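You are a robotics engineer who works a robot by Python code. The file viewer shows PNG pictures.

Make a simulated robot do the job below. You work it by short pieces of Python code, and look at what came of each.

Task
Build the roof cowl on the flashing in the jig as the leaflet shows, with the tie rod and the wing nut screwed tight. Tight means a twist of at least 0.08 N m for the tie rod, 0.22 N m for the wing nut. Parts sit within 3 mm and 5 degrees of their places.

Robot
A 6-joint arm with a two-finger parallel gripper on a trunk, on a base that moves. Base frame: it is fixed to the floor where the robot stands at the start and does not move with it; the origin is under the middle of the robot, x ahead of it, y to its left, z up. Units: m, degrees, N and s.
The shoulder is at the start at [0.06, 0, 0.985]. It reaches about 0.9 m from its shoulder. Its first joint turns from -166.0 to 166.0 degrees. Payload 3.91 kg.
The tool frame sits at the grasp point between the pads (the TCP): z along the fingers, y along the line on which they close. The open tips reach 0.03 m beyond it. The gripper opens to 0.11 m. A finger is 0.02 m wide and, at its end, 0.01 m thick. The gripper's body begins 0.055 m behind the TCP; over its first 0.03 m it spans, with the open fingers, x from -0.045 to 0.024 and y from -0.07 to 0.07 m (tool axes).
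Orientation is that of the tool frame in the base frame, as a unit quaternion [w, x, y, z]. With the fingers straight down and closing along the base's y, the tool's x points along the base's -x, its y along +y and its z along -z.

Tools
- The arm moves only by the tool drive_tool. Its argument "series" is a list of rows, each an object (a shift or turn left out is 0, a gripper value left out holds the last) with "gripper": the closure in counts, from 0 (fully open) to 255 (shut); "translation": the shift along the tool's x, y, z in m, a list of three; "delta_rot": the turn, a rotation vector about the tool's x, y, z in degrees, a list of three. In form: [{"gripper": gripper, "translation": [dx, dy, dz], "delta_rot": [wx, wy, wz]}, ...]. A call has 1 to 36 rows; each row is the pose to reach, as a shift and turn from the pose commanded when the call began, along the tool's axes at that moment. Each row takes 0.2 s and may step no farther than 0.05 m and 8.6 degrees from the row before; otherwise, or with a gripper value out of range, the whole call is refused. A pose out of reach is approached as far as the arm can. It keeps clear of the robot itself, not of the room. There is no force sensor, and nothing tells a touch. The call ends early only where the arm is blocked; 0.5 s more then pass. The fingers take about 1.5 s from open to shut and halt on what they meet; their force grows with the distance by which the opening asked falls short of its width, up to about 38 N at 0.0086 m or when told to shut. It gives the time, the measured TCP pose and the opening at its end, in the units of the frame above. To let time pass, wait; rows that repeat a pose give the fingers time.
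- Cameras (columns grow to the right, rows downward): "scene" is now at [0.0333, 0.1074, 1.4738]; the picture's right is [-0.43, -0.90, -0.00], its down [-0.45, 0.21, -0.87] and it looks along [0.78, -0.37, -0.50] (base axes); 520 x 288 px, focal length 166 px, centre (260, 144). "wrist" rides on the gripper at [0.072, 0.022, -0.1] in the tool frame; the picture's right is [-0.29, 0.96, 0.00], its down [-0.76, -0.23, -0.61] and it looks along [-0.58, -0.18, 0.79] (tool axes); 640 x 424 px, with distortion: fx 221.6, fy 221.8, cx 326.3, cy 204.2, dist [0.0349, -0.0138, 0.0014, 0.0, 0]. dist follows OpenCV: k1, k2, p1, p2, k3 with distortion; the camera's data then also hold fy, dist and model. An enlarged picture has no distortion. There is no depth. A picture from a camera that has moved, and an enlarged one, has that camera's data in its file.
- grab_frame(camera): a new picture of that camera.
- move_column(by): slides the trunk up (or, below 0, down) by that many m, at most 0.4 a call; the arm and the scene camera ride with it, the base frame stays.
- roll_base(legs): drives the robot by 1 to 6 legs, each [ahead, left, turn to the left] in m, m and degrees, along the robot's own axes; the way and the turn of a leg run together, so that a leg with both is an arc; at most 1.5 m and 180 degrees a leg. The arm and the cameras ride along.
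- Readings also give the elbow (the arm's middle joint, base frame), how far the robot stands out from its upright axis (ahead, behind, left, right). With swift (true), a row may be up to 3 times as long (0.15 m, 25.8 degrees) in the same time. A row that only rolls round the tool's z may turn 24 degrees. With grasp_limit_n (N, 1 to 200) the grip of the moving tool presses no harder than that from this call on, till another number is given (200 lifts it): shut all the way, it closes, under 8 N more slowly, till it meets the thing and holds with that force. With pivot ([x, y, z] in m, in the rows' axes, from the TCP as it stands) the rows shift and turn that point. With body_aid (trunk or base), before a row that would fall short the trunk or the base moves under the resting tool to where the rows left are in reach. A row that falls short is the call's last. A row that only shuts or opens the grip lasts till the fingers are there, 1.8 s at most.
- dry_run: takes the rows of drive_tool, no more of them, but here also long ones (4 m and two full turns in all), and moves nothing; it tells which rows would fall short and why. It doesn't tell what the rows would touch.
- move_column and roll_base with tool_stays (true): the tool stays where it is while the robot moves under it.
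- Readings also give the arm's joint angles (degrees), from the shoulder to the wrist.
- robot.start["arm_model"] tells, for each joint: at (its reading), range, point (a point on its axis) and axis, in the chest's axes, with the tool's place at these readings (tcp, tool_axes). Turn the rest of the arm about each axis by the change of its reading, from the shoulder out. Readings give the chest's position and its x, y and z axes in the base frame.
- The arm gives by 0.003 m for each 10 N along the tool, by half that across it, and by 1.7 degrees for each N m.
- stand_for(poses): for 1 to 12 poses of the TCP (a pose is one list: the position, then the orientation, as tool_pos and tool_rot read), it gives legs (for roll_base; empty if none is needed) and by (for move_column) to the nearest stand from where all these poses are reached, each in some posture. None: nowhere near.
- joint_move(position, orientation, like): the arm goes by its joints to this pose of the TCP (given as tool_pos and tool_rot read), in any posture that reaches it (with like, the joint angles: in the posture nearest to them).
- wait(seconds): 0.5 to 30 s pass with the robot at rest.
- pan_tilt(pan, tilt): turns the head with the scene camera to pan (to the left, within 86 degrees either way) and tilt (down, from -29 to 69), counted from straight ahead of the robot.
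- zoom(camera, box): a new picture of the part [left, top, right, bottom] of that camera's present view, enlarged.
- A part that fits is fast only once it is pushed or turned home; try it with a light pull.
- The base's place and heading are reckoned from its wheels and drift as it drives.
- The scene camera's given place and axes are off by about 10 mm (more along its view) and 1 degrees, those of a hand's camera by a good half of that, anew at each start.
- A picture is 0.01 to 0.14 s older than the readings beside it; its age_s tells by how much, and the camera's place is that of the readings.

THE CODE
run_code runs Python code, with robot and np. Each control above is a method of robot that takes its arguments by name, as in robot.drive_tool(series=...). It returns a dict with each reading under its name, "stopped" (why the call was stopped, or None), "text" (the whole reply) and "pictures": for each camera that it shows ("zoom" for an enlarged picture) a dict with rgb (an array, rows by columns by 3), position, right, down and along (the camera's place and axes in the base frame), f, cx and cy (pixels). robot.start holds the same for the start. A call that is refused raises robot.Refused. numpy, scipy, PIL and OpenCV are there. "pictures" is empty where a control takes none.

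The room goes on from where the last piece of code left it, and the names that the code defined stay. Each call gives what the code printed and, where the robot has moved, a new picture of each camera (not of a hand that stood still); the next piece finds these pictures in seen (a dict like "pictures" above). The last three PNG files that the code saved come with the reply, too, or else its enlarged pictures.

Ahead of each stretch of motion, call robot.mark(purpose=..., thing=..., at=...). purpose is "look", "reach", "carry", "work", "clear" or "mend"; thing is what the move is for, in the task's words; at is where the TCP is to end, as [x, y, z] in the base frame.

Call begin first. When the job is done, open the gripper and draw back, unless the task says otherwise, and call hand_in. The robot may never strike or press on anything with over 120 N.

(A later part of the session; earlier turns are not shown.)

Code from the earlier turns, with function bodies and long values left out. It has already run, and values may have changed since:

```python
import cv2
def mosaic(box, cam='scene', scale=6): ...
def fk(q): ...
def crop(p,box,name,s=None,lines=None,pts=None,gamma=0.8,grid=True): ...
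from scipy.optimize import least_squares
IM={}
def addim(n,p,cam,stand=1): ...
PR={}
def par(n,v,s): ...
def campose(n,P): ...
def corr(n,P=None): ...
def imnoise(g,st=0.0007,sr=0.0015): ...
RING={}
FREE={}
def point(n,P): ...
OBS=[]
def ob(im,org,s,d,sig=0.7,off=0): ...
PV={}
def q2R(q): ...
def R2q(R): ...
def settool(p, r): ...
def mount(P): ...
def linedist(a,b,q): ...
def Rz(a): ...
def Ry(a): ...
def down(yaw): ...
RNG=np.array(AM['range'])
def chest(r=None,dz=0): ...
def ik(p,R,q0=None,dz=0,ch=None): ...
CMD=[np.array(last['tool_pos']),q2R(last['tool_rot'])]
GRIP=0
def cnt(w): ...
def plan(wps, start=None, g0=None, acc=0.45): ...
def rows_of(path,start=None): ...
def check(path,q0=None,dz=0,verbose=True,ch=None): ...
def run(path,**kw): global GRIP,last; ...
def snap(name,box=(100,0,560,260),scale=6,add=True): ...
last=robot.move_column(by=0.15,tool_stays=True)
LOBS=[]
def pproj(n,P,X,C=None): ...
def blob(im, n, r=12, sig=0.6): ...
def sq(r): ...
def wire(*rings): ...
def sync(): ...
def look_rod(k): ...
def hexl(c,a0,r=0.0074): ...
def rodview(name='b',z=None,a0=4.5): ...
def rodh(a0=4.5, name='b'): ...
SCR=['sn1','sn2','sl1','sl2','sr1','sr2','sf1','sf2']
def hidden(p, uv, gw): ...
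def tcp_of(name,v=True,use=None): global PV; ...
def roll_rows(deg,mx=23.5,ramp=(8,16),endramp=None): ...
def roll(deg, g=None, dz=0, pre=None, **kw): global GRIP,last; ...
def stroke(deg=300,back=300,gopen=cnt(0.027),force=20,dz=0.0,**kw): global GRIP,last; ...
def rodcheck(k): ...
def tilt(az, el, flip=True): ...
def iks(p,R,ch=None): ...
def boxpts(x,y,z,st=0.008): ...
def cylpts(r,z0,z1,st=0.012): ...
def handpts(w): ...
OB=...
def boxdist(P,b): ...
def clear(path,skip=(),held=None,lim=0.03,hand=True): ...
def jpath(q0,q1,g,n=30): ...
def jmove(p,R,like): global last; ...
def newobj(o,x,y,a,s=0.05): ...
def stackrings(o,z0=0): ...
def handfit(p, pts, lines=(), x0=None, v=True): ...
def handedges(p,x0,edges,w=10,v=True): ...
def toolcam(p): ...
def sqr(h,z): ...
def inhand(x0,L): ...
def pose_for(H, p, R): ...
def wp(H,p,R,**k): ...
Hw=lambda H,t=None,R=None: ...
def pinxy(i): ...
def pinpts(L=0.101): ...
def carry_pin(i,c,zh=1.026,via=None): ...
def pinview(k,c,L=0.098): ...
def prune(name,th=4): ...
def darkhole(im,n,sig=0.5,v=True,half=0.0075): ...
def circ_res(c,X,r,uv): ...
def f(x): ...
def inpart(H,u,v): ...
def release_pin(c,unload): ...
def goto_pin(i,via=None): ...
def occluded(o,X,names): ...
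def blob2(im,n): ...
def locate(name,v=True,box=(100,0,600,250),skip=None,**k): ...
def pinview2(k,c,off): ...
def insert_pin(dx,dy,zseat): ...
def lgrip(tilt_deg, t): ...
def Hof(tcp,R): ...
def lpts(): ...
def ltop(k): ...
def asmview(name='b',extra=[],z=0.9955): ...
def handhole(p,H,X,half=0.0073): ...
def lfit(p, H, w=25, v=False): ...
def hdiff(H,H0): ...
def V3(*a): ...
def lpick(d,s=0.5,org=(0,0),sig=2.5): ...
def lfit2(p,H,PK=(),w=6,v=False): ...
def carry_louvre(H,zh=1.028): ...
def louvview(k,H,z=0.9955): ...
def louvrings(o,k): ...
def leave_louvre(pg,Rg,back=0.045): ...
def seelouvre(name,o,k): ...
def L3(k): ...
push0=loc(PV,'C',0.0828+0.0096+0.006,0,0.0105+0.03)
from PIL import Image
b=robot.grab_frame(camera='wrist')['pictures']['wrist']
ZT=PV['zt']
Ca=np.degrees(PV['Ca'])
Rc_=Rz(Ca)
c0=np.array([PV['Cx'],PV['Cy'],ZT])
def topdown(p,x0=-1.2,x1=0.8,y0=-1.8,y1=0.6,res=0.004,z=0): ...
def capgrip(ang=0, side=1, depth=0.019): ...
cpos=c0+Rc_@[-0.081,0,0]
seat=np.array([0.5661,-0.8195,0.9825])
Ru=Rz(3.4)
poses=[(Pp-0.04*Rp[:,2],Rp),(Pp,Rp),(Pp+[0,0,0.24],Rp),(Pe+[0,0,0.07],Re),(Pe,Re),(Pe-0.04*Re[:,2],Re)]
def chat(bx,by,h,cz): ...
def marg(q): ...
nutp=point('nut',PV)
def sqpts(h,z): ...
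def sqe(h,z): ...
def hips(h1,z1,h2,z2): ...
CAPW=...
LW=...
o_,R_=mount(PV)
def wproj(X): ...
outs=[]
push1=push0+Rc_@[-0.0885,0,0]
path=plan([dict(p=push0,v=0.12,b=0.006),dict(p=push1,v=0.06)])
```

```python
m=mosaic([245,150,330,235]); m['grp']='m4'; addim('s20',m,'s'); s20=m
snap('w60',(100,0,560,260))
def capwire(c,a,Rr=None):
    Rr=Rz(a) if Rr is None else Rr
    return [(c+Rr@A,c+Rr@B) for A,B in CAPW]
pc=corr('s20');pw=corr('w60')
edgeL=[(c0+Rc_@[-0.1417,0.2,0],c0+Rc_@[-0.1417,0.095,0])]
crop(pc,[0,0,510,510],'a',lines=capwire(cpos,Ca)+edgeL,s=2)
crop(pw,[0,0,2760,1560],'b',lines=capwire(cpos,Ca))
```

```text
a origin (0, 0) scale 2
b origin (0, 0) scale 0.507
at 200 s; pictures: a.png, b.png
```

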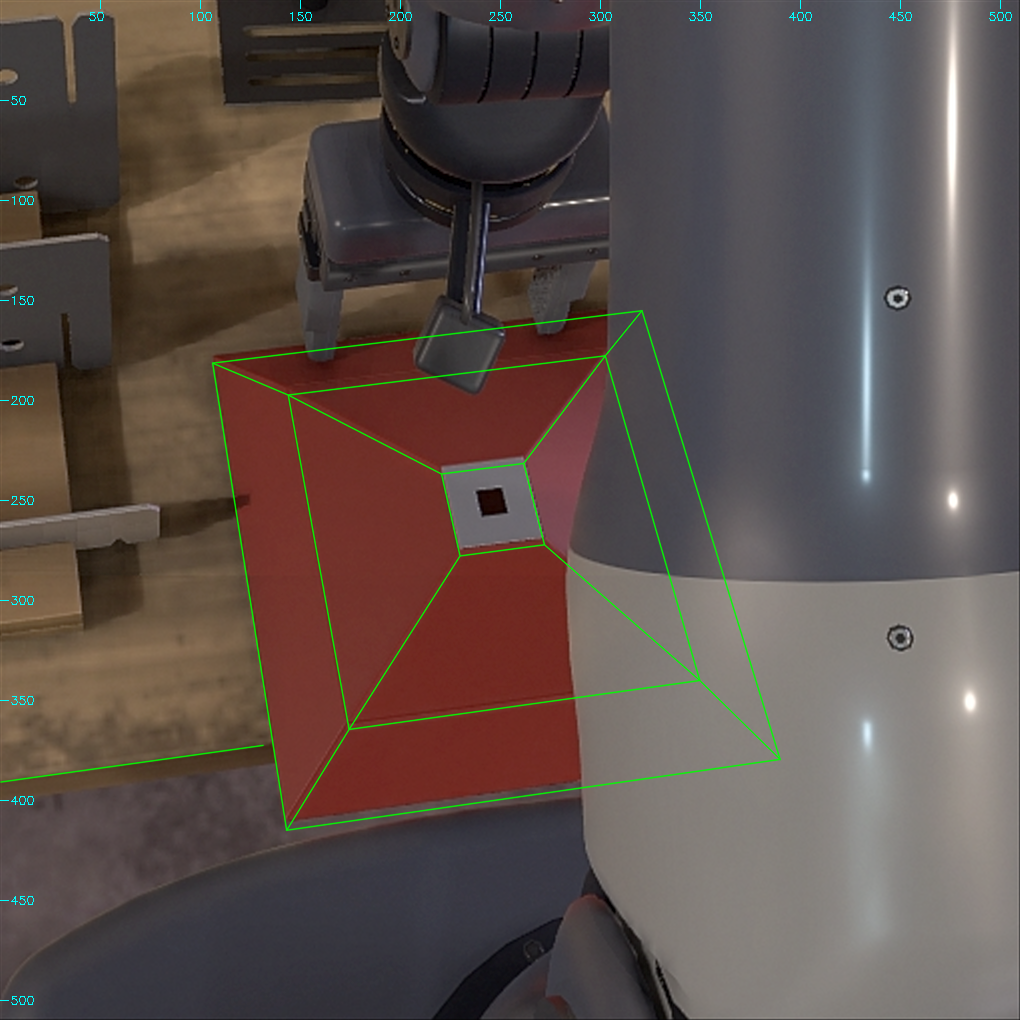

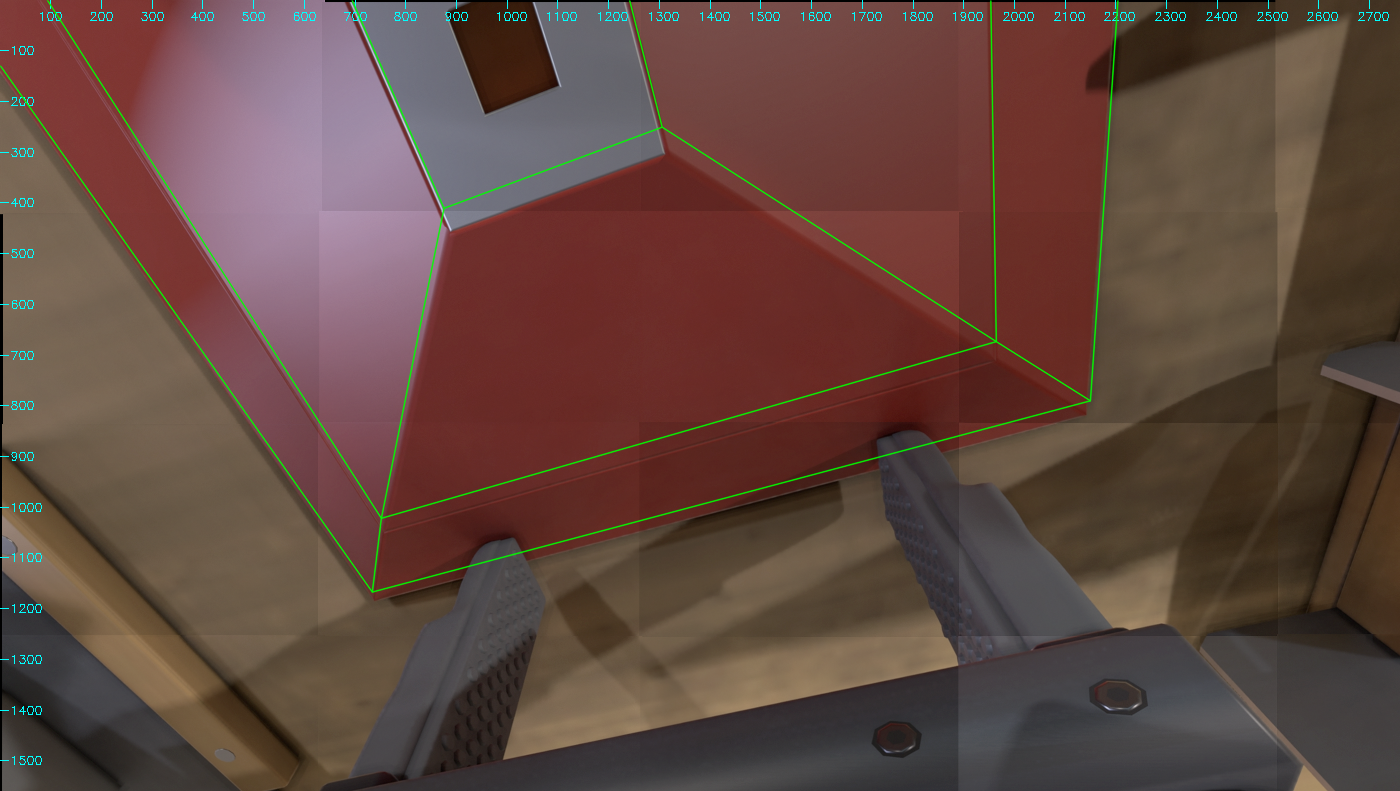

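```python
cpos=c0+Rc_@[-0.081,0,0]
gp,gR=capgrip(side=-1,depth=0.023)
Pp=cpos+Rc_@gp;Rp=Rc_@gR;Pe=seat+Ru@gp;Re=Ru@gR
OB['cap']=(cpos[0],cpos[1],4,0.092,0.092,ZT,ZT+0.022);OB['cap2']=(cpos[0],cpos[1],4,0.045,0.045,ZT,ZT+0.044)
OB['table']=(*(c0+Rc_@[-0.1417+0.365,0.2,0])[:2],4.0,0.365,0.9,ZT-0.04,ZT)
B2=(-0.12,-0.88,4.6,0.734);ch=chat(*B2)
Rpre=Rc_@Ry(12)@gR; Ppre=Pp+Rc_@[-0.06,0,-0.015]
print(Rpre[:,2])
q=np.array([-40,30,0,120,30,-90,-110.])
for p,R in [(Ppre,Rpre),(Pp-0.028*Rp[:,2],Rp),(Pp,Rp),(Pp+[0,0,0.24],Rp),(Pe+[0,0,0.07],Re),(Pe,Re),(Pe-0.04*Re[:,2],Re)]:
    q,ok=ik(p,R,q,ch=ch);print(ok,q.round(0))
ch2=chat(*B2[:3],1.134)
print(ik(nutp,down(4),[0,50,0,60,0,60,0],ch=ch2),ik(np.array([0.566,-0.82,1.09]),down(4),[0,50,0,60,0,60,0],ch=ch2))
qpre,_=ik(Ppre,Rpre,[-40,30,0,120,30,-90,-110.],ch=ch)
c_,R_c=chest();t_,r_,_=fk(qpre);Ps,Rs=R_c@t_+c_,R_c@r_;print(Ps)
L1=push1+Rc_@[-0.004,0,0.055]
lift=plan([dict(p=push1+Rc_@[-0.004,0,0],v=0.05,b=0.001),dict(p=L1,v=0.15)])
Q,_=check(lift);clear(lift,skip=('cap',))
jp=jpath(Q[-1],qpre,GRIP);clear(jp,lim=0.06)
print(np.array([p for p,_,_ in jp])[::3].round(3))
```

```text
[0.9223 0.065  0.3811]
True [ -56.   39.    0.  112.   51.  -95. -114.]
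True [ -49.   48.    0.  105.   40. -105. -111.]
True [ -46.   47.    0.  102.   38. -101. -112.]
True [ -46.   19.    0.   92.   40.  -71. -136.]
True [ -2.  14.   0.  99.   3. -57. -93.]
True [ -2.  21.   0. 105.   3. -70. -93.]
True [ -2.  19.   0. 112.   3. -76. -93.]
(array([ 20.7788,  78.2193,   0.    ,  43.5317,   0.0405,  58.2528,
       -20.2001]), True) (array([-0.482 , 57.745 ,  0.    , 37.1807,  0.0344, 85.0672,  1.0791]), True)
[ 0.5759 -0.2416  1.203 ]
rows 4 bad [] end q [  4.  39.   0. 115.   0.  26.  -3.] max step [0. 4. 0. 1. 0. 4. 0.]
clearance {'table': (0.0142, 0)}
clearance {'tall': (-0.003, 8), 'mid': (0.0141, 12), 'rackblk': (0.0562, 6), 'cap': (0.0435, 0), 'cap2': (0.0384, 0), 'grate': (0.0579, 4)}
[[ 0.545 -0.547  0.914]
 [ 0.589 -0.502  0.92 ]
 [ 0.625 -0.457  0.936]
 [ 0.653 -0.412  0.96 ]
 [ 0.671 -0.37   0.991]
 [ 0.679 -0.332  1.026]
 [ 0.675 -0.3    1.065]
 [ 0.661 -0.275  1.105]
 [ 0.637 -0.257  1.144]
 [ 0.603 -0.245  1.181]]
at 200 s; pictures: none, as the robot has not moved
```

```python
def rows_ok(path):
    r=robot.dry_run(series=rows_of(path));print(r['text'][:700])
L1=push1+Rc_@[-0.004,0,0.03]
# pitch forward in the arm's plane first (q5 = 0), then swing left
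az0=np.degrees(np.arctan2(L1[1]-c_[1],L1[0]-c_[0]-0.06));print(az0)
qa,_=ik(push1+Rc_@[-0.004,0,0.075],CMD[1]);print(qa)
qm=qa.copy();qm[[1,3,5,6]]=[30,112,-30,-35];qm[0]=qa[0]-8;qm[4]=0
def fkw(q): t_,r_,_=fk(q);return R_c@t_+c_,R_c@r_
wps=[dict(p=push1+Rc_@[-0.004,0,0],v=0.05,b=0.001),dict(p=push1+Rc_@[-0.004,0,0.06],v=0.2,b=0.03)]
for t in(0.5,1): p,R=fkw(qa+(qm-qa)*t);wps.append(dict(p=p,R=R,b=0.06));print(p)
for t in(0.33,0.67,1): p,R=fkw(qm+(qpre-qm)*t);wps.append(dict(p=p,R=R,b=0.06));print(p)
path=plan(wps);Q,_=check(path);print(Q.round(0));clear(path,lim=0.06);rows_ok(path)
```

```text
1.7849026962899521
[  3.7099  35.6146   0.     115.2388   0.1203  29.1051  -3.272 ]
[ 0.6653 -0.5145  0.9898]
[ 0.7425 -0.4707  1.1042]
[ 0.7252 -0.3577  1.1457]
[ 0.6654 -0.2804  1.18  ]
[ 0.5759 -0.2416  1.203 ]
rows 23 bad [] end q [ -56.   39.    0.  112.   51.  -95. -114.] max step [ 6.  6.  0.  1. 32.  7. 35.]
[[   4.   48.    0.  114.    0.   18.   -3.]
 [   4.   44.    0.  115.    0.   22.   -3.]
 [   3.   37.    0.  115.   -1.   24.   -4.]
 [   2.   35.    0.  115.   -3.   19.   -5.]
 [   1.   34.    0.  115.   -5.   14.   -6.]
 [   0.   33.    0.  115.   -7.    9.   -6.]
 [  -0.   32.    0.  114.  -17.    3.    0.]
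 [  -1.   32.    0.  114.   15.   -3.  -35.]
 [  -2.   31.    0.  114.    8.   -9.  -31.]
 [  -3.   30.    0.  114.    6.  -15.  -33.]
 [  -4.   30.    0.  114.    4.  -22.  -34.]
 [  -5.   30.    0.  113.    4.  -28.  -37.]
 [  -9.   30.    0.  113.    7.  -35.  -43.]
 [ -14.   31.    0.  113.   12.  -42.  -50.]
 [ -19.   32.    0.  113.   16.  -49.  -58.]
 [ -25.   33.    0.  113.   22.  -56.  -67.]
 [ -31.   34.    0.  113.   27.  -63.  -75.]
 [ -36.   35.    0.  113.   33.  -70.  -84.]
 [ -42.   36.    0.  113.   38.  -77.  -92.]
 [ -47.   37.    0.  113.   43.  -84. -100.]
 [ -52.   38.    0.  113.   48.  -90. -107.]
 [ -55.   39.    0.  112.   50.  -94. -112.]
 [ -56.   39.    0.  112.   51.  -95. -114.]]
clearance {'table': (0.0154, 0), 'tall': (0.0387, 6), 'cap': (-0.0066, 0), 'cap2': (0.0319, 1)}
would fall short: row 8, 9, 10, 11, 12, 13, 14, 15, 16, 17 (row 8: the arm can't take that pose from this posture; short by 0.018 m and 5.0 degrees; another posture of the arm reaches the last pose; with body_aid the robot looks for a place from which the rows are in reach)
at 200 s; pictures: scene, wrist
```

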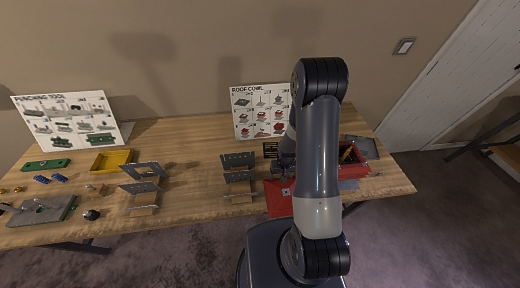

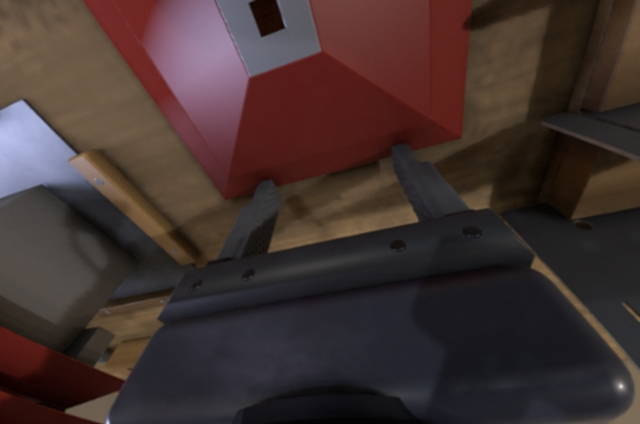

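```python
GPRE=cnt(0.013)
L2=push1+np.array([-0.01,0.03,0.19])
lift=plan([dict(p=push1+Rc_@[-0.004,0,0],v=0.05,b=0.0005),dict(p=push1+Rc_@[-0.003,0,0.04],v=0.15,b=0.02),dict(p=L2,g=GPRE)])
Q,_=check(lift);clear(lift,skip=('cap',));print(np.array([p for p,_,_ in lift]).round(4))
jp=jpath(Q[-1],qpre,GPRE);clear(jp,lim=0.1)
```

```text
rows 8 bad [] end q [ -2.  17.   0. 112.   0.  51.   2.] max step [1. 7. 0. 1. 0. 7. 1.]
clearance {'table': (0.0133, 0)}
[[ 0.5446 -0.5474  0.8622]
 [ 0.5451 -0.5473  0.8818]
 [ 0.5449 -0.5444  0.9133]
 [ 0.5431 -0.5369  0.951 ]
 [ 0.5414 -0.5293  0.9888]
 [ 0.5398 -0.5226  1.0223]
 [ 0.5389 -0.5185  1.0425]
 [ 0.5385 -0.5171  1.0494]]
clearance {'tall': (0.0468, 6), 'mid': (0.0819, 3)}
at 200 s; pictures: none, as the robot has not moved
```

```python
p1=push1+Rc_@[-0.0035,0,0]
lift=[(p1,CMD[1].copy(),GRIP)]+plan([dict(p=p1+Rc_@[0.001,0,0.04],v=0.15,b=0.02),dict(p=L2,g=GPRE)],start=(p1,CMD[1]))
robot.mark(purpose='reach',thing='cap',at=[float(x) for x in Ppre])
run(lift)
jmove(Ps,Rs,qpre)
```

```text
t 202.5 stopped None pos [ 0.538  -0.5167  1.0499] err mm [-0.5  0.4  0.5] rot err [-0.12  0.11  0.1 ] grip 0.0672 q [-1.9, 17.6, 0.0, 111.4, -0.2, 51.2, 2.5] chest z 1.1341
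Traceback (most recent call last):
  File "code105", line 6, in <module>
    jmove(Ps,Rs,qpre)
    ~~~~~^^^^^^^^^^^^
  File "code37", line 10, in jmove
    last=robot.joint_move(position=[float(x) for x in p],orientation=R2q(R),like=[float(x) for x in like])
Refused: it found no way there; nothing moved
at 203 s; pictures: scene, wrist
```

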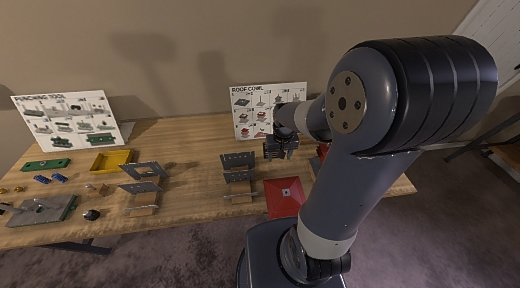

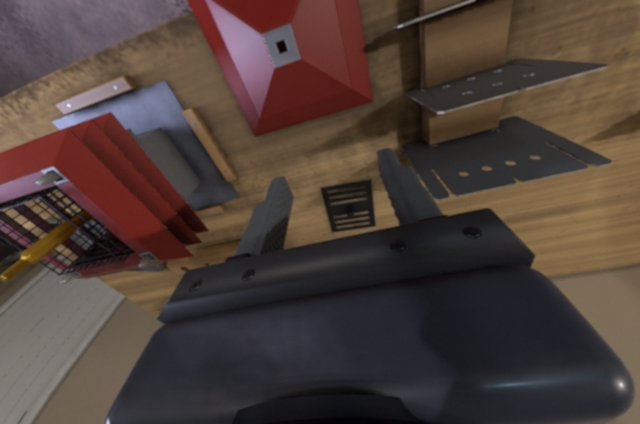

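```python
r=robot.grab_frame(camera='wrist');print({k:v for k,v in r.items() if k not in('pictures','text')})
def dev(q0,q1):
    P=np.array([p for p,_,_ in jpath(q0,q1,0)]);a,b_=P[0],P[-1];t=np.clip((P-a)@(b_-a)/((b_-a)@(b_-a)),0,1)
    return np.linalg.norm(P-(a+t[:,None]*(b_-a)),axis=1).max().round(3),(P[:,2].min()-min(a[2],b_[2])).round(3),P[-1].round(3)
q0=np.array(last['joint angles']);print(dev(q0,qpre))
print([ (rw['gripper']) for rw in rows_of(lift)])
```

```text
{'stopped': None, 'taken': ''}
(np.float64(0.125), np.float64(-0.008), array([ 0.576, -0.241,  1.203]))
[58, 58, 61, 96, 143, 187, 216, 225]
at 205 s; pictures: none, as the robot has not moved
```

```python
def asnow(p,R,ch):
    # the same pose relative to the chest, at the present stand
    c,Rc=ch;c0_,R0_=chest();return R0_@(Rc.T@(p-c))+c0_,R0_@Rc.T@R
ch=chat(*B2)
for n,(p,R) in dict(pre=(Ppre,Rpre),near=(Pp-0.028*Rp[:,2],Rp),pinch=(Pp,Rp),up=(Pp+[0,0,0.24],Rp),over=(Pe+[0,0,0.07],Re),put=(Pe,Re),back=(Pe-0.04*Re[:,2],Re)).items():
    p2,R2=asnow(p,R,ch)
    print(n,robot.stand_for(poses=[[float(x) for x in p2]+list(R2q(R2))])['text'].replace('\n',' '),robot.dry_run(series=rows_of([(p2,R2,GRIP)]))['text'][:300])
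print(R2q(Rs),q2R(R2q(Rs))-Rs)
b2=robot.grab_frame(camera='wrist')['pictures']['wrist'];Image.fromarray(b2['rgb']).save('a.png')
```

```text
pre legs: [] by: 0.0 every row is in reach
near legs: [] by: 0.0 every row is in reach
pinch legs: [] by: 0.0 every row is in reach
up legs: [] by: 0.0 every row is in reach
over legs: [] by: 0.0 would fall short: row 1 (row 1: joint 4 at its end (1 is at the shoulder); short by 0.03 m and 9.0 degrees; another posture of the arm reaches the last pose; with body_aid the robot looks for a place from which the rows are in reach)
put legs: [] by: 0.0 would fall short: row 1 (row 1: joint 4 at its end (1 is at the shoulder); short by 0.03 m and 11.0 degrees; another posture of the arm reaches the last pose; with body_aid the robot looks for a place from which the rows are in reach)
back legs: [] by: 0.0 would fall short: row 1 (row 1: joint 4 at its end (1 is at the shoulder); short by 0.027 m and 11.0 degrees; another posture of the arm reaches the last pose; with body_aid the robot looks for a place from which the rows are in reach)
[0.6075358062771262, -0.4071575276026224, 0.37946445978129706, -0.5666830821284593] [[ 0. -0.  0.]
 [-0. -0.  0.]
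 [-0.  0.  0.]]
at 206 s; pictures: scene, wrist, a.png
```

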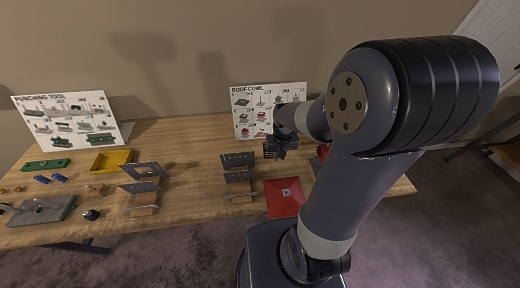

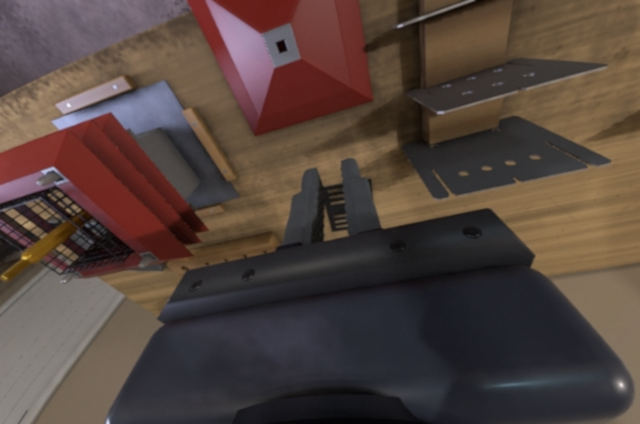

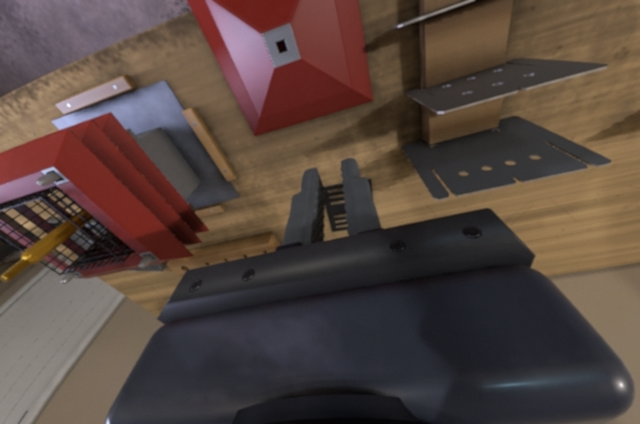

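```python
KP=dict(pre=(Ppre,Rpre),near=(Pp-0.028*Rp[:,2],Rp),pinch=(Pp,Rp),up=(Pp+[0,0,0.24],Rp),over=(Pe+[0,0,0.07],Re),put=(Pe,Re),back=(Pe-0.04*Re[:,2],Re))
for bx,by,h in[(-0.08,-1.04,4.6),(-0.04,-1.04,4.6),(0.0,-1.04,4.6),(-0.04,-1.0,4.6),(-0.04,-1.04,25),(-0.04,-1.08,25)]:
    ch=chat(bx,by,h,0.734);q=np.array([-60,45,0,100,-130,100,60.]);print('stand',bx,by,h,'preshape',asnow(Ppre,Rpre,ch)[0].round(3))
    for n,(p,R) in KP.items():
        q,ok=ik(p,R,q,ch=ch);p2,R2=asnow(p,R,ch)
        print('   ',n,ok,q.round(0),robot.stand_for(poses=[[float(x) for x in p2]+list(R2q(R2))])['text'].replace('\n',' '))
    ch2=chat(bx,by,h,1.134)
    print('   nut',ik(nutp,down(4),[0,50,0,60,0,60,0],ch=ch2)[0].round(0),ik(np.array([0.566,-0.82,1.09]),down(4),[0,50,0,60,0,60,0],ch=ch2)[0].round(0))
```

```text
stand -0.08 -1.04 4.6 preshape [ 0.536 -0.081  1.203]
    pre True [ -70.   51.    0.   85. -119.   93.   49.] legs: [] by: 0.0
    near True [ -64.   58.    0.   80. -131.  100.   52.] legs: [] by: 0.0
    pinch True [ -61.   57.    0.   78. -133.   97.   51.] legs: [] by: 0.0
    up True [ -61.   35.    0.   68. -131.   75.   27.] legs: [] by: 0.0
    over True [ -28.   16.    0.   96. -153.   63.   60.] legs: [] by: 0.0
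    put True [ -28.   23.    0.  102. -155.   74.   66.] legs: [] by: 0.0
    back True [ -30.   22.    0.  108. -154.   80.   66.] legs: [] by: 0.0
   nut [ 6. 70.  0. 63.  0. 47. -5.] [-16.  57.   0.  39.   0.  84.  16.]
stand -0.04 -1.04 4.6 preshape [ 0.496 -0.081  1.203]
    pre True [ -75.   50.    0.   87. -116.   97.   49.] legs: [] by: 0.0
    near True [ -68.   56.    0.   83. -128.  103.   51.] legs: [] by: 0.0
    pinch True [ -66.   55.    0.   81. -130.  100.   50.] legs: [] by: 0.0
    up True [ -66.   33.    0.   71. -130.   79.   26.] legs: [] by: 0.0
    over True [ -31.   12.    0.  102. -151.   66.   57.] legs: [] by: 0.0
    put True [ -31.   18.    0.  108. -153.   77.   64.] legs: [] by: 0.0
    back True [ -35.   18.    0.  114. -151.   83.   64.] legs: [] by: 0.0
   nut [ 6. 66.  0. 74.  0. 41. -5.] [-17.  50.   0.  51.   0.  79.  18.]
stand 0.0 -1.04 4.6 preshape [ 0.456 -0.081  1.203]
    pre True [ -80.   49.    0.   89. -112.  100.   48.] legs: [] by: 0.0
    near True [ -73.   55.    0.   85. -124.  107.   51.] legs: [] by: 0.0
    pinch True [ -70.   54.    0.   84. -127.  104.   49.] legs: [] by: 0.0
    up True [ -70.   31.    0.   74. -128.   83.   24.] legs: [] by: 0.0
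    over True [ -36.    7.    0.  107. -148.   68.   54.] legs: [] by: 0.0
    put True [ -36.   14.    0.  113. -150.   80.   61.] legs: [] by: 0.0
    back True [ -40.   14.    0.  119. -147.   86.   61.] legs: [] by: 0.0
   nut [ 6. 62.  0. 83.  0. 35. -6.] [-19.  44.   0.  62.   0.  74.  19.]
stand -0.04 -1.0 4.6 preshape [ 0.496 -0.121  1.203]
    pre True [ -74.   46.    0.   96. -116.   98.   53.] legs: [] by: 0.0
    near True [ -66.   53.    0.   91. -128.  106.   56.] legs: [] by: 0.0
    pinch True [ -64.   52.    0.   89. -130.  102.   55.] legs: [] by: 0.0
    up True [ -64.   28.    0.   79. -131.   80.   29.] legs: [] by: 0.0
    over True [ -26.    8.    0.  105. -155.   63.   63.] legs: [] by: 0.0
    put True [ -26.   16.    0.  112. -157.   76.   68.] legs: [] by: 0.0
    back True [ -28.   15.    0.  118. -156.   82.   68.] legs: [] by: 0.0
   nut [ 10.  66.   0.  73.   0.  41. -10.] [-13.  48.   0.  56.   0.  77.  14.]
stand -0.04 -1.04 25 preshape [ 0.64  -0.23   1.203]
    pre True [ -53.   48.    0.   92. -116.   97.   51.] legs: [] by: 0.0
    near True [ -46.   55.    0.   87. -128.  104.   54.] legs: [] by: 0.0
    pinch True [ -44.   53.    0.   85. -131.  101.   53.] legs: [] by: 0.0
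    up True [ -44.   30.    0.   75. -131.   79.   28.] legs: [] by: 0.0
    over True [  -7.   10.    0.  103. -154.   64.   60.] legs: [] by: 0.0
    put True [  -7.   17.    0.  109. -156.   76.   66.] legs: [] by: 0.0
    back True [ -10.   17.    0.  116. -154.   82.   67.] legs: [] by: 0.0
   nut [29. 67.  0. 72.  0. 42. -8.] [ 6. 50.  0. 52.  0. 78. 15.]
stand -0.04 -1.08 25 preshape [ 0.654 -0.193  1.203]
    pre True [ -54.   52.    0.   83. -116.   96.   47.] legs: [] by: 0.0
    near True [ -48.   58.    0.   78. -128.  102.   49.] legs: [] by: 0.0
    pinch True [ -45.   57.    0.   77. -130.   99.   48.] legs: [] by: 0.0
    up True [ -45.   36.    0.   67. -130.   78.   24.] legs: [] by: 0.0
    over True [ -13.   14.    0.   99. -149.   66.   55.] legs: [] by: 0.0
    put True [ -13.   21.    0.  105. -151.   77.   62.] legs: [] by: 0.0
    back True [ -16.   20.    0.  111. -149.   83.   62.] legs: [] by: 0.0
   nut [24. 66.  0. 72.  0. 41. -3.] [ 2. 52.  0. 48.  0. 80. 19.]
at 206 s; pictures: scene, wrist
```

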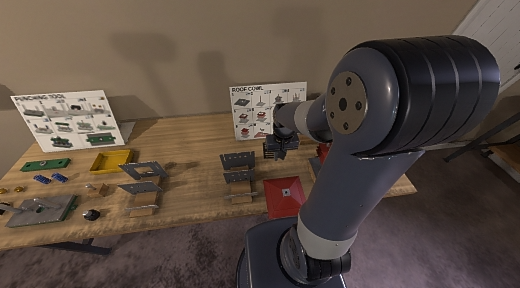

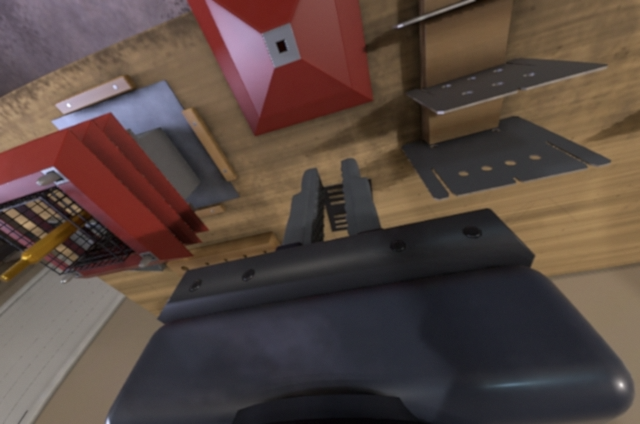

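```python
import linecache
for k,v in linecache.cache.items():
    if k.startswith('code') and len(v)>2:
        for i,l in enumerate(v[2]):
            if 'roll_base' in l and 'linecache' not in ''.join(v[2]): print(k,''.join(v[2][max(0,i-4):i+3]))
print({k:v for k,v in PV.items() if k[0]=='b' and len(k)==3}, {n:IM[n][2] for n in ['m0','w0','m1','m4','w59']})
B2=(-0.04,-1.05,30,0.734);ch=chat(*B2)
Ps,Rs=asnow(Ppre,Rpre,ch);print(Ps,Rs[:,2])
path=plan([dict(p=Ps,R=Rs)]);Q,_=check(path);print(Q.round(0));clear(path,lim=0.08);rows_ok(path)
```

```text
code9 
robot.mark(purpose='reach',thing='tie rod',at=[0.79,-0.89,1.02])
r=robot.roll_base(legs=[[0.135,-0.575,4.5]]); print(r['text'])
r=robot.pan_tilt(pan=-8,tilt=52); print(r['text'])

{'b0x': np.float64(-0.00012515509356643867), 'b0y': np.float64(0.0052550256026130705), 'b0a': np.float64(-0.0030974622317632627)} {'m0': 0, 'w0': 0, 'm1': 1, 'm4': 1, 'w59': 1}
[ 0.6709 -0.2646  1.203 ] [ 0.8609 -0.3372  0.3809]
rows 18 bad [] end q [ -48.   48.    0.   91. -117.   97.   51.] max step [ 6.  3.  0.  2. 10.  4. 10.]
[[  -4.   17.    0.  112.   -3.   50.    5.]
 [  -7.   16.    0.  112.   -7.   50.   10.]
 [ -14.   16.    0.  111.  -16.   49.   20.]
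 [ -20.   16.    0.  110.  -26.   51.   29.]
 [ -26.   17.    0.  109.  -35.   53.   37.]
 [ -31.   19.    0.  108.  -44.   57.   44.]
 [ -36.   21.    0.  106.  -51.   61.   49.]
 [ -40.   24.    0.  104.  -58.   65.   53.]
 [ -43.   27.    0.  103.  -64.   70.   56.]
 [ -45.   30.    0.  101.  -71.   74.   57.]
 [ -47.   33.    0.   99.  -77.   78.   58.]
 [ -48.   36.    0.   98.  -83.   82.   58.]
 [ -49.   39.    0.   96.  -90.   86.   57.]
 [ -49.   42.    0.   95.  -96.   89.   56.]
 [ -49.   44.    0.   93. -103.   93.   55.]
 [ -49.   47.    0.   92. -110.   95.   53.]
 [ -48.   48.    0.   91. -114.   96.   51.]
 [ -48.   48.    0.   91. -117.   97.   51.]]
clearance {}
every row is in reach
at 206 s; pictures: scene, wrist
```

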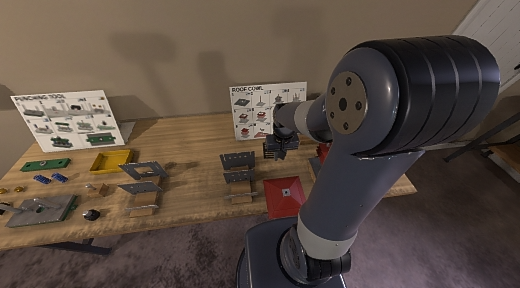

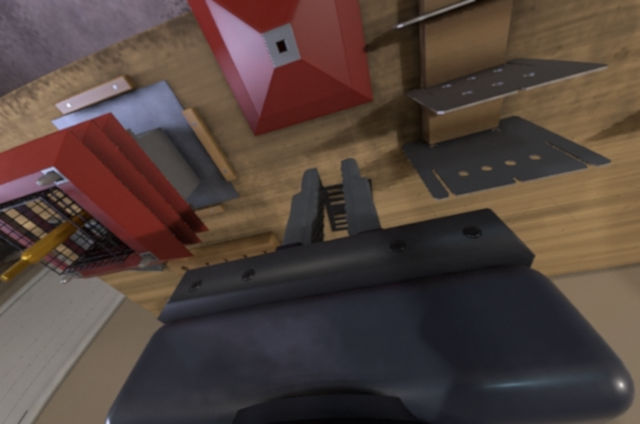

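```python
m=mosaic([245,150,330,235]); m['grp']='m4'; addim('s21',m,'s'); s21=m
snap('w61',(60,0,440,160))
crop(corr('s21'),[0,100,510,510],'a',lines=capwire(cpos,Ca)+edgeL,s=2)
robot.mark(purpose='reach',thing='cap',at=[float(x) for x in Ppre])
run(path)
x_,y_,h_=last['robot x, y, heading'];th=B2[2]-h_
d=Rz(-h_-th/2)@[B2[0]-x_,B2[1]-y_,0]*np.radians(th/2)/np.sin(np.radians(th/2));print(d,th)
last=robot.roll_base(legs=[[float(d[0]),float(d[1]),float(th)]]);print(last['text'])
```

```text
a origin (0, 100) scale 2
t 210.6 stopped None pos [ 0.6716 -0.2646  1.2056] err mm [ 0.7 -0.   2.6] rot err [-0.13  0.06  0.05] grip 0.0128 q [-47.6, 48.2, 0.0, 90.6, -116.9, 96.5, 50.4] chest z 1.1337
[-0.3357 -0.4161  0.    ] 25.4
t: 213.5
tool_pos: [0.3007, -0.5643, 1.2058]
tool_rot: [0.61, -0.409, 0.376, -0.565]
grip_width: 0.0128
joint angles: [-47.5, 48.2, 0.0, 90.7, -117.0, 96.5, 50.4]
elbow: [0.0691, -0.7735, 1.3984]
trunk travel left (down, up): [-0.574, 0.016]
robot x, y, heading: [-0.0328, -1.0462, 30.4]
stands out: [0.569, 0.296, 0.396, 0.296]
chest position: [-0.0352, -1.0489, 1.1346]
chest axes: [[0.8629, 0.5054, 0.0002], [-0.5054, 0.8629, -0.0006], [-0.0005, 0.0004, 1.0]]
head pan, tilt: [-8.0, 52.0]
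at 214 s; pictures: scene, wrist, a.png
```

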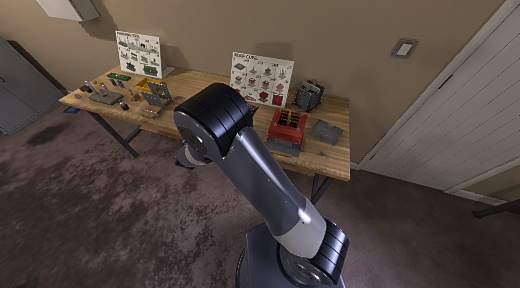

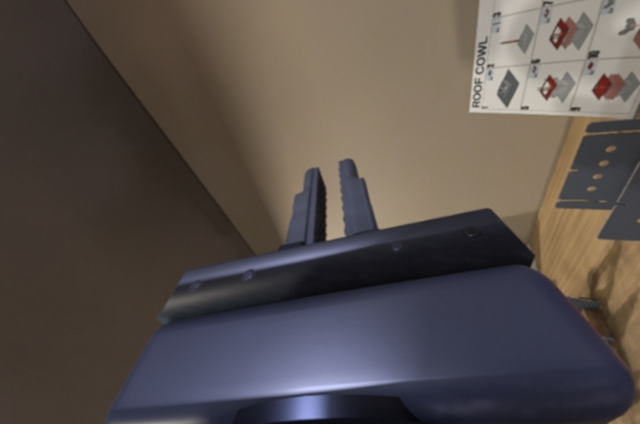

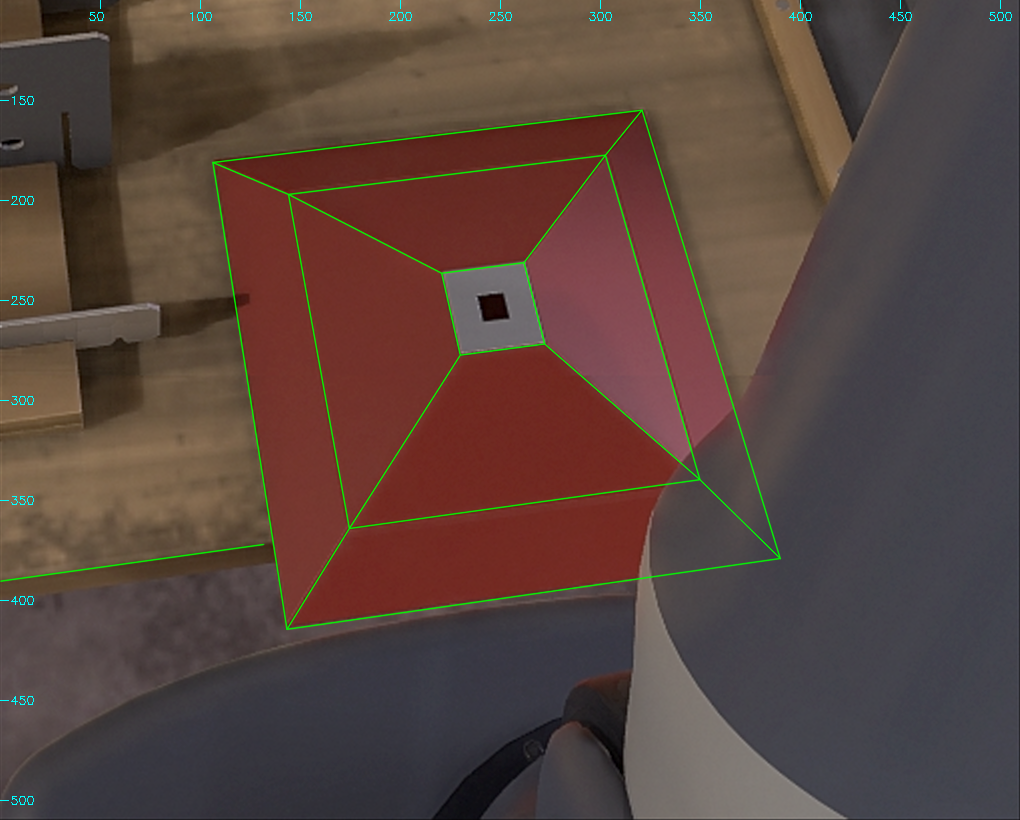

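```python
CMD[0]=np.array(last['tool_pos']);CMD[1]=q2R(last['tool_rot'])
m=mosaic([110,60,370,190]);s22=m
par('b2x',0,0.02);par('b2y',0,0.02);par('b2a',0,0.03);addim('s22',m,'s',2);imnoise('s22',0.0007,0.0015)
PV={**{k:PR[k][0] for k in PR},**PV}
pc=corr('s22')
def asmw(c=seat,R=Ru): return [(c+R@A,c+R@B) for A,B in LW]
print(SCR,list(RING),list(FREE))
crop(pc,[850,200,1500,760],'a',lines=asmw(),pts=[point(n,PV) for n in SCR]+[nutp])
crop(pc,[0,0,1560,780],'b',lines=capwire(cpos,Ca))
```

```text
['sn1', 'sn2', 'sl1', 'sl2', 'sr1', 'sr2', 'sf1', 'sf2'] ['plate', 'ctop', 'cch', 'cbot', 'cross', 'stud', 'shole', 'sout', 'sin', 'ssb', 'sbot', 'slo', 'sli', 'lhole', 'lin', 'lflat', 'lrim1', 'lrim2', 'lrim3', 'crim', 'cbr', 'cboss', 'S2hole', 'S2out', 'S2in', 'S2sb', 'S2bot', 'S2li', 'Aplate', 'Actop', 'Across', 'Acch', 'Thole', 'Tout', 'Tin', 'Tsb', 'Tbot', 'Tli', 'Uhole', 'Uout', 'Uin', 'Usb', 'Ubot', 'Uli', 'Mhole', 'Min', 'Mflat', 'Mrim', 'Nhole', 'Nin', 'Nflat', 'Nrim', 'gtop', 'gbot'] ['sf1', 'sf2', 'sl1', 'sl2', 'sr1', 'sr2', 'sn1', 'sn2', 'rodtop', 'rodbase', 'nut', 'pt0', 'pb0', 'pt1', 'pb1', 'pt2', 'pb2', 'pt3', 'pb3']
a origin (850, 200) scale 1.964
b origin (0, 0) scale 0.897
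at 214 s; pictures: a.png, b.png
```

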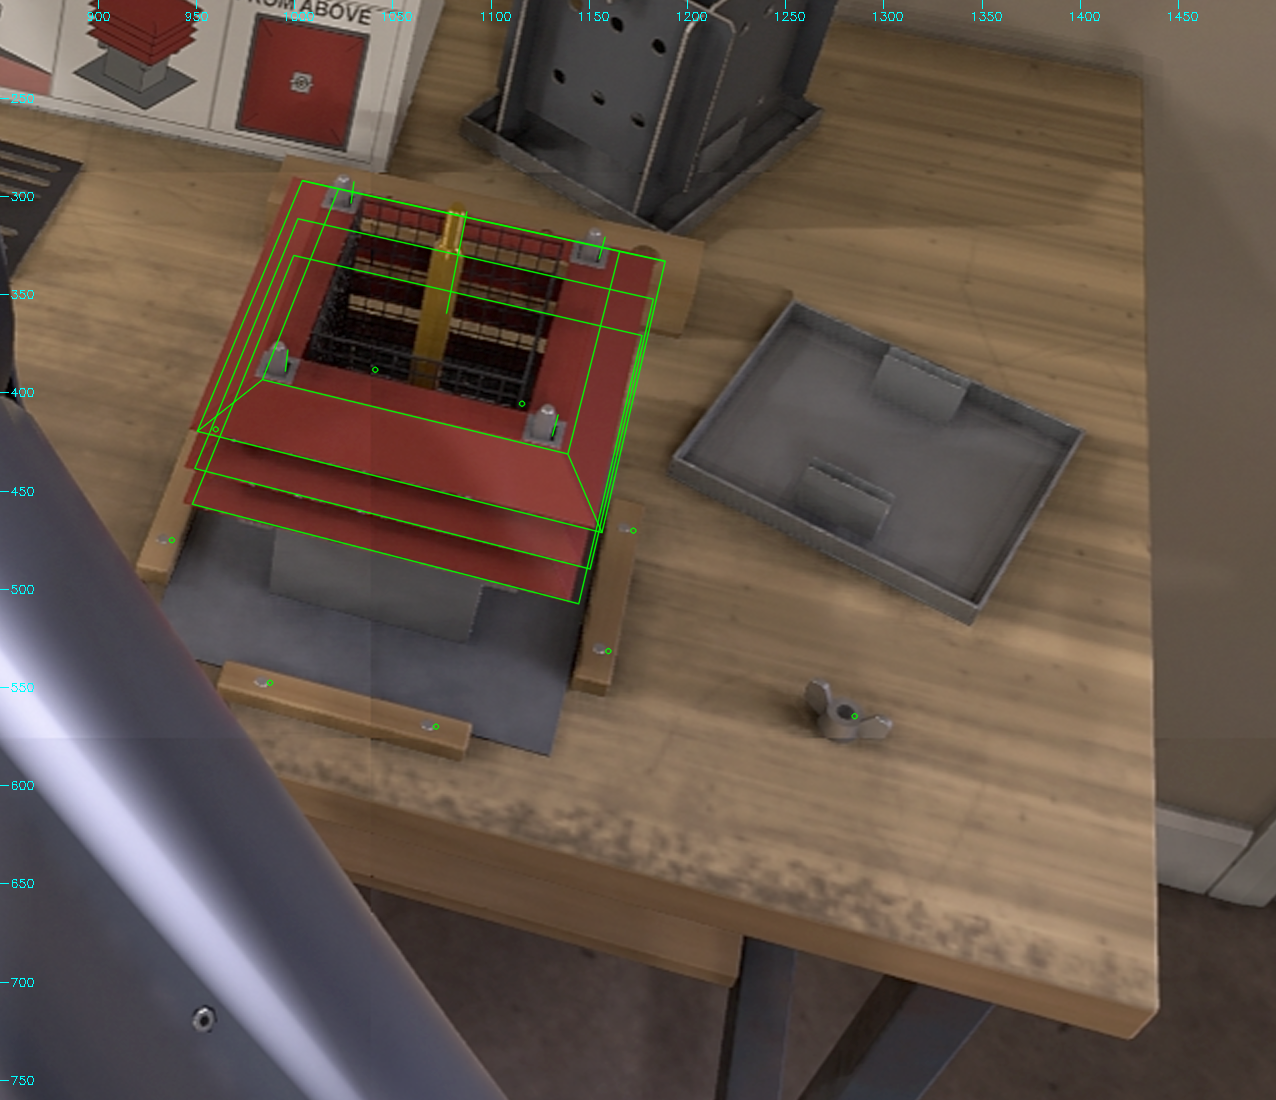

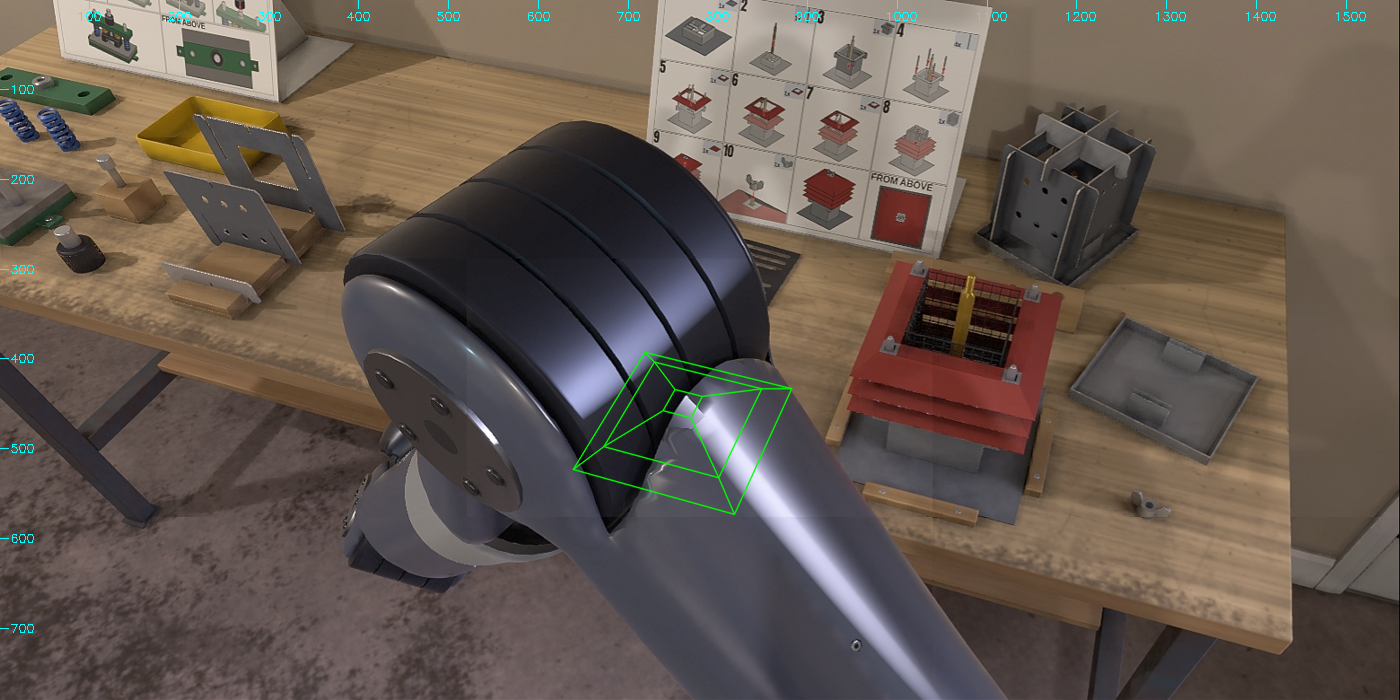

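```python
ob('s22',(850,200),1.964,dict(sl2=(164,539),sn1=(262,683),sn2=(428,726),sr1=(626,528),sr2=(600,649)),sig=0.6)
for n in SCR: print(n,(pproj('s22',PV,point(n,PV))-[850,200])*1.964)
```

```text
sn1 [269.5801 682.258 ]
sn2 [435.4649 726.0304]
sl1 [215.2658 428.8563]
sl2 [171.431  539.6269]
sr1 [632.842  530.0523]
sr2 [607.8478 650.5853]
sf1 [374.7512 369.2274]
sf2 [521.4879 403.1679]
at 214 s; pictures: none, as the robot has not moved
```

```python
def fitkeys(keys,ims,v=True):
    global PV
    mu=np.array([PR[k][0] for k in keys]);sg=np.array([PR[k][1] for k in keys])
    O=[o for o in OBS if o[0] in ims];Lo=[o for o in LOBS if o[0] in ims]
    def f(x):
        P={**PV,**dict(zip(keys,mu+x*sg))};C={n:campose(n,P) for n in ims}
        return np.concatenate([(pproj(o[0],P,point(o[1],P),C[o[0]])-np.array(o[2:4]))/o[4] for o in O]+[[linedist(pproj(o[0],P,point(o[1],P),C[o[0]]),pproj(o[0],P,point(o[2],P),C[o[0]]),o[3])/o[4] for o in Lo]]+[x])
    s=least_squares(f,(np.array([PV.get(k,PR[k][0]) for k in keys])-mu)/sg,loss='soft_l1',f_scale=2)
    PV={**PV,**dict(zip(keys,mu+s.x*sg))};sd=np.sqrt(np.diag(np.linalg.inv(s.jac.T@s.jac)))*sg
    if v: print('max res',np.abs(s.fun[:-len(keys)]).max().round(1),', '.join(f'{k}={PV[k]:.4f}±{d:.4f}' for k,d in zip(keys,sd)))
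    return s
def imk(n): return [f'{n}_t{i}' for i in range(3)]+[f'{n}_r{i}' for i in range(3)]
fitkeys(['b2x','b2y','b2a']+imk('s22'),['s22'])
def rep(X,R=None):
    A=Rz(-np.degrees(PV['b2a']));Y=A@(np.array(X)-[PV['b2x'],PV['b2y'],0])
    return Y if R is None else (Y,A@R)
def mod(X,R=None):
    A=Rz(np.degrees(PV['b2a']));Y=A@np.array(X)+[PV['b2x'],PV['b2y'],0]
    return Y if R is None else (Y,A@R)
print(rep(seat)-seat,rep(cpos)-cpos)
pm,Rm=mod(*CMD);clear([(pm-[0,0,t],Rm,GRIP) for t in np.linspace(0,0.4,21)],lim=0.08)
```

```text
max res 0.8 b2x=0.0047±0.0034, b2y=-0.0017±0.0022, b2a=-0.0034±0.0034, s22_t0=0.0000±0.0007, s22_t1=-0.0000±0.0007, s22_t2=-0.0001±0.0007, s22_r0=0.0001±0.0015, s22_r1=0.0007±0.0014, s22_r2=-0.0000±0.0015
[-0.0019  0.0036  0.    ] [-0.0028  0.0032  0.    ]
clearance {'table': (0.0599, 20), 'cap': (0.0287, 19), 'cap2': (0.0757, 19)}
at 214 s; pictures: none, as the robot has not moved
```

```python
last=robot.move_column(by=-0.4)
last=robot.pan_tilt(pan=-20,tilt=22);print(last['text'])
CMD[0]=np.array(last['tool_pos']);CMD[1]=q2R(last['tool_rot'])
p=mosaic([150,0,600,280],'wrist');settool(p,last);w62=p;addim('w62',p,'w',2);imnoise('w62',0.0005,0.0012);PV={**{k:PR[k][0] for k in PR},**PV}
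crop(corr('w62'),[0,0,2700,1680],'a',lines=capwire(cpos,Ca)+[(c0+Rc_@[-0.1417,0.1,0],c0+Rc_@[-0.1417,-0.09,0])])
```

```text
t: 220.2
tool_pos: [0.3004, -0.5633, 0.8046]
tool_rot: [0.609, -0.409, 0.377, -0.565]
grip_width: 0.0128
joint angles: [-47.5, 48.5, 0.0, 90.7, -116.9, 96.6, 50.7]
elbow: [0.0695, -0.774, 1.0012]
trunk travel left (down, up): [-0.174, 0.416]
robot x, y, heading: [-0.0327, -1.0458, 30.3]
stands out: [0.57, 0.296, 0.396, 0.296]
chest position: [-0.0341, -1.0482, 0.7372]
chest axes: [[0.8633, 0.5048, -0.0006], [-0.5048, 0.8633, -0.0013], [-0.0001, 0.0014, 1.0]]
head pan, tilt: [-20.0, 22.0]
a origin (0, 0) scale 0.519
at 220 s; pictures: scene, wrist, a.png
```

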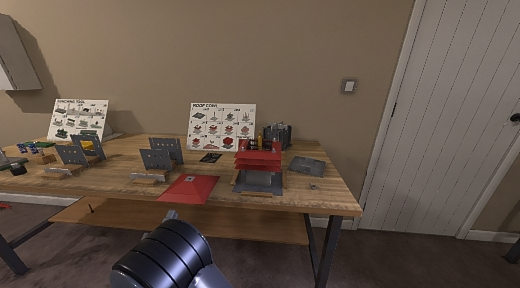

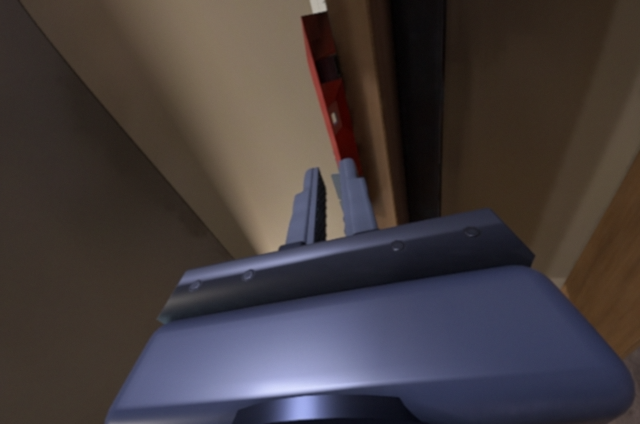

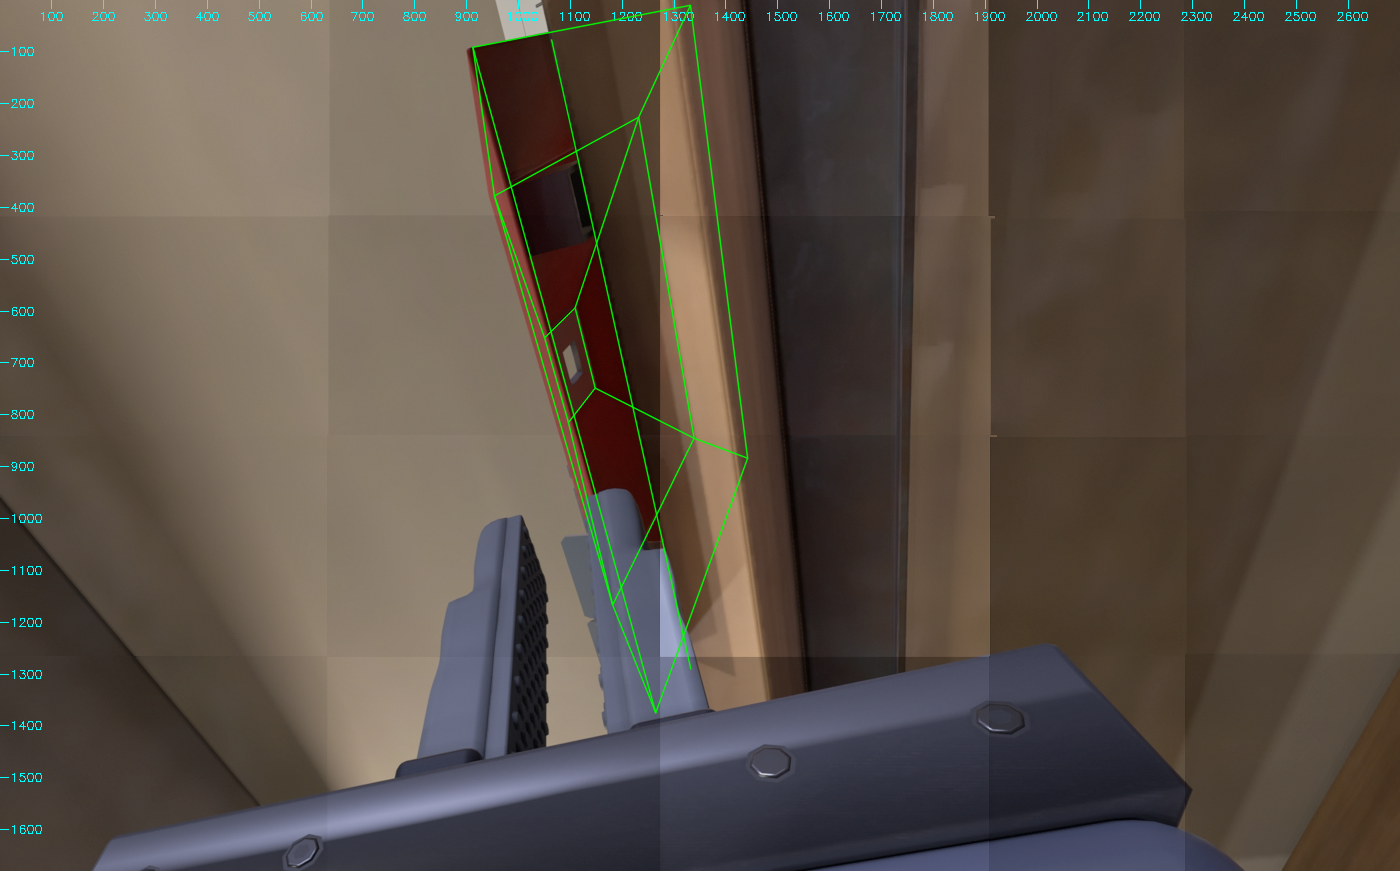

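```python
s23=mosaic([150,128,330,224]);addim('s23',s23,'s',2);imnoise('s23',0.001,0.003);PV={**{k:PR[k][0] for k in PR},**PV}
crop(corr('s23'),[0,250,470,560],'a',lines=capwire(cpos,Ca))
crop(corr('s23'),[450,20,1050,450],'b',lines=asmw(),pts=[point(n,PV) for n in SCR]+[nutp])
crop(corr('w62'),[800,50,1400,850],'c',gamma=0.5)
```

```text
a origin (0, 250) scale 2.979
b origin (450, 20) scale 2.333
c origin (800, 50) scale 1.375
at 220 s; pictures: a.png, b.png, c.png
```

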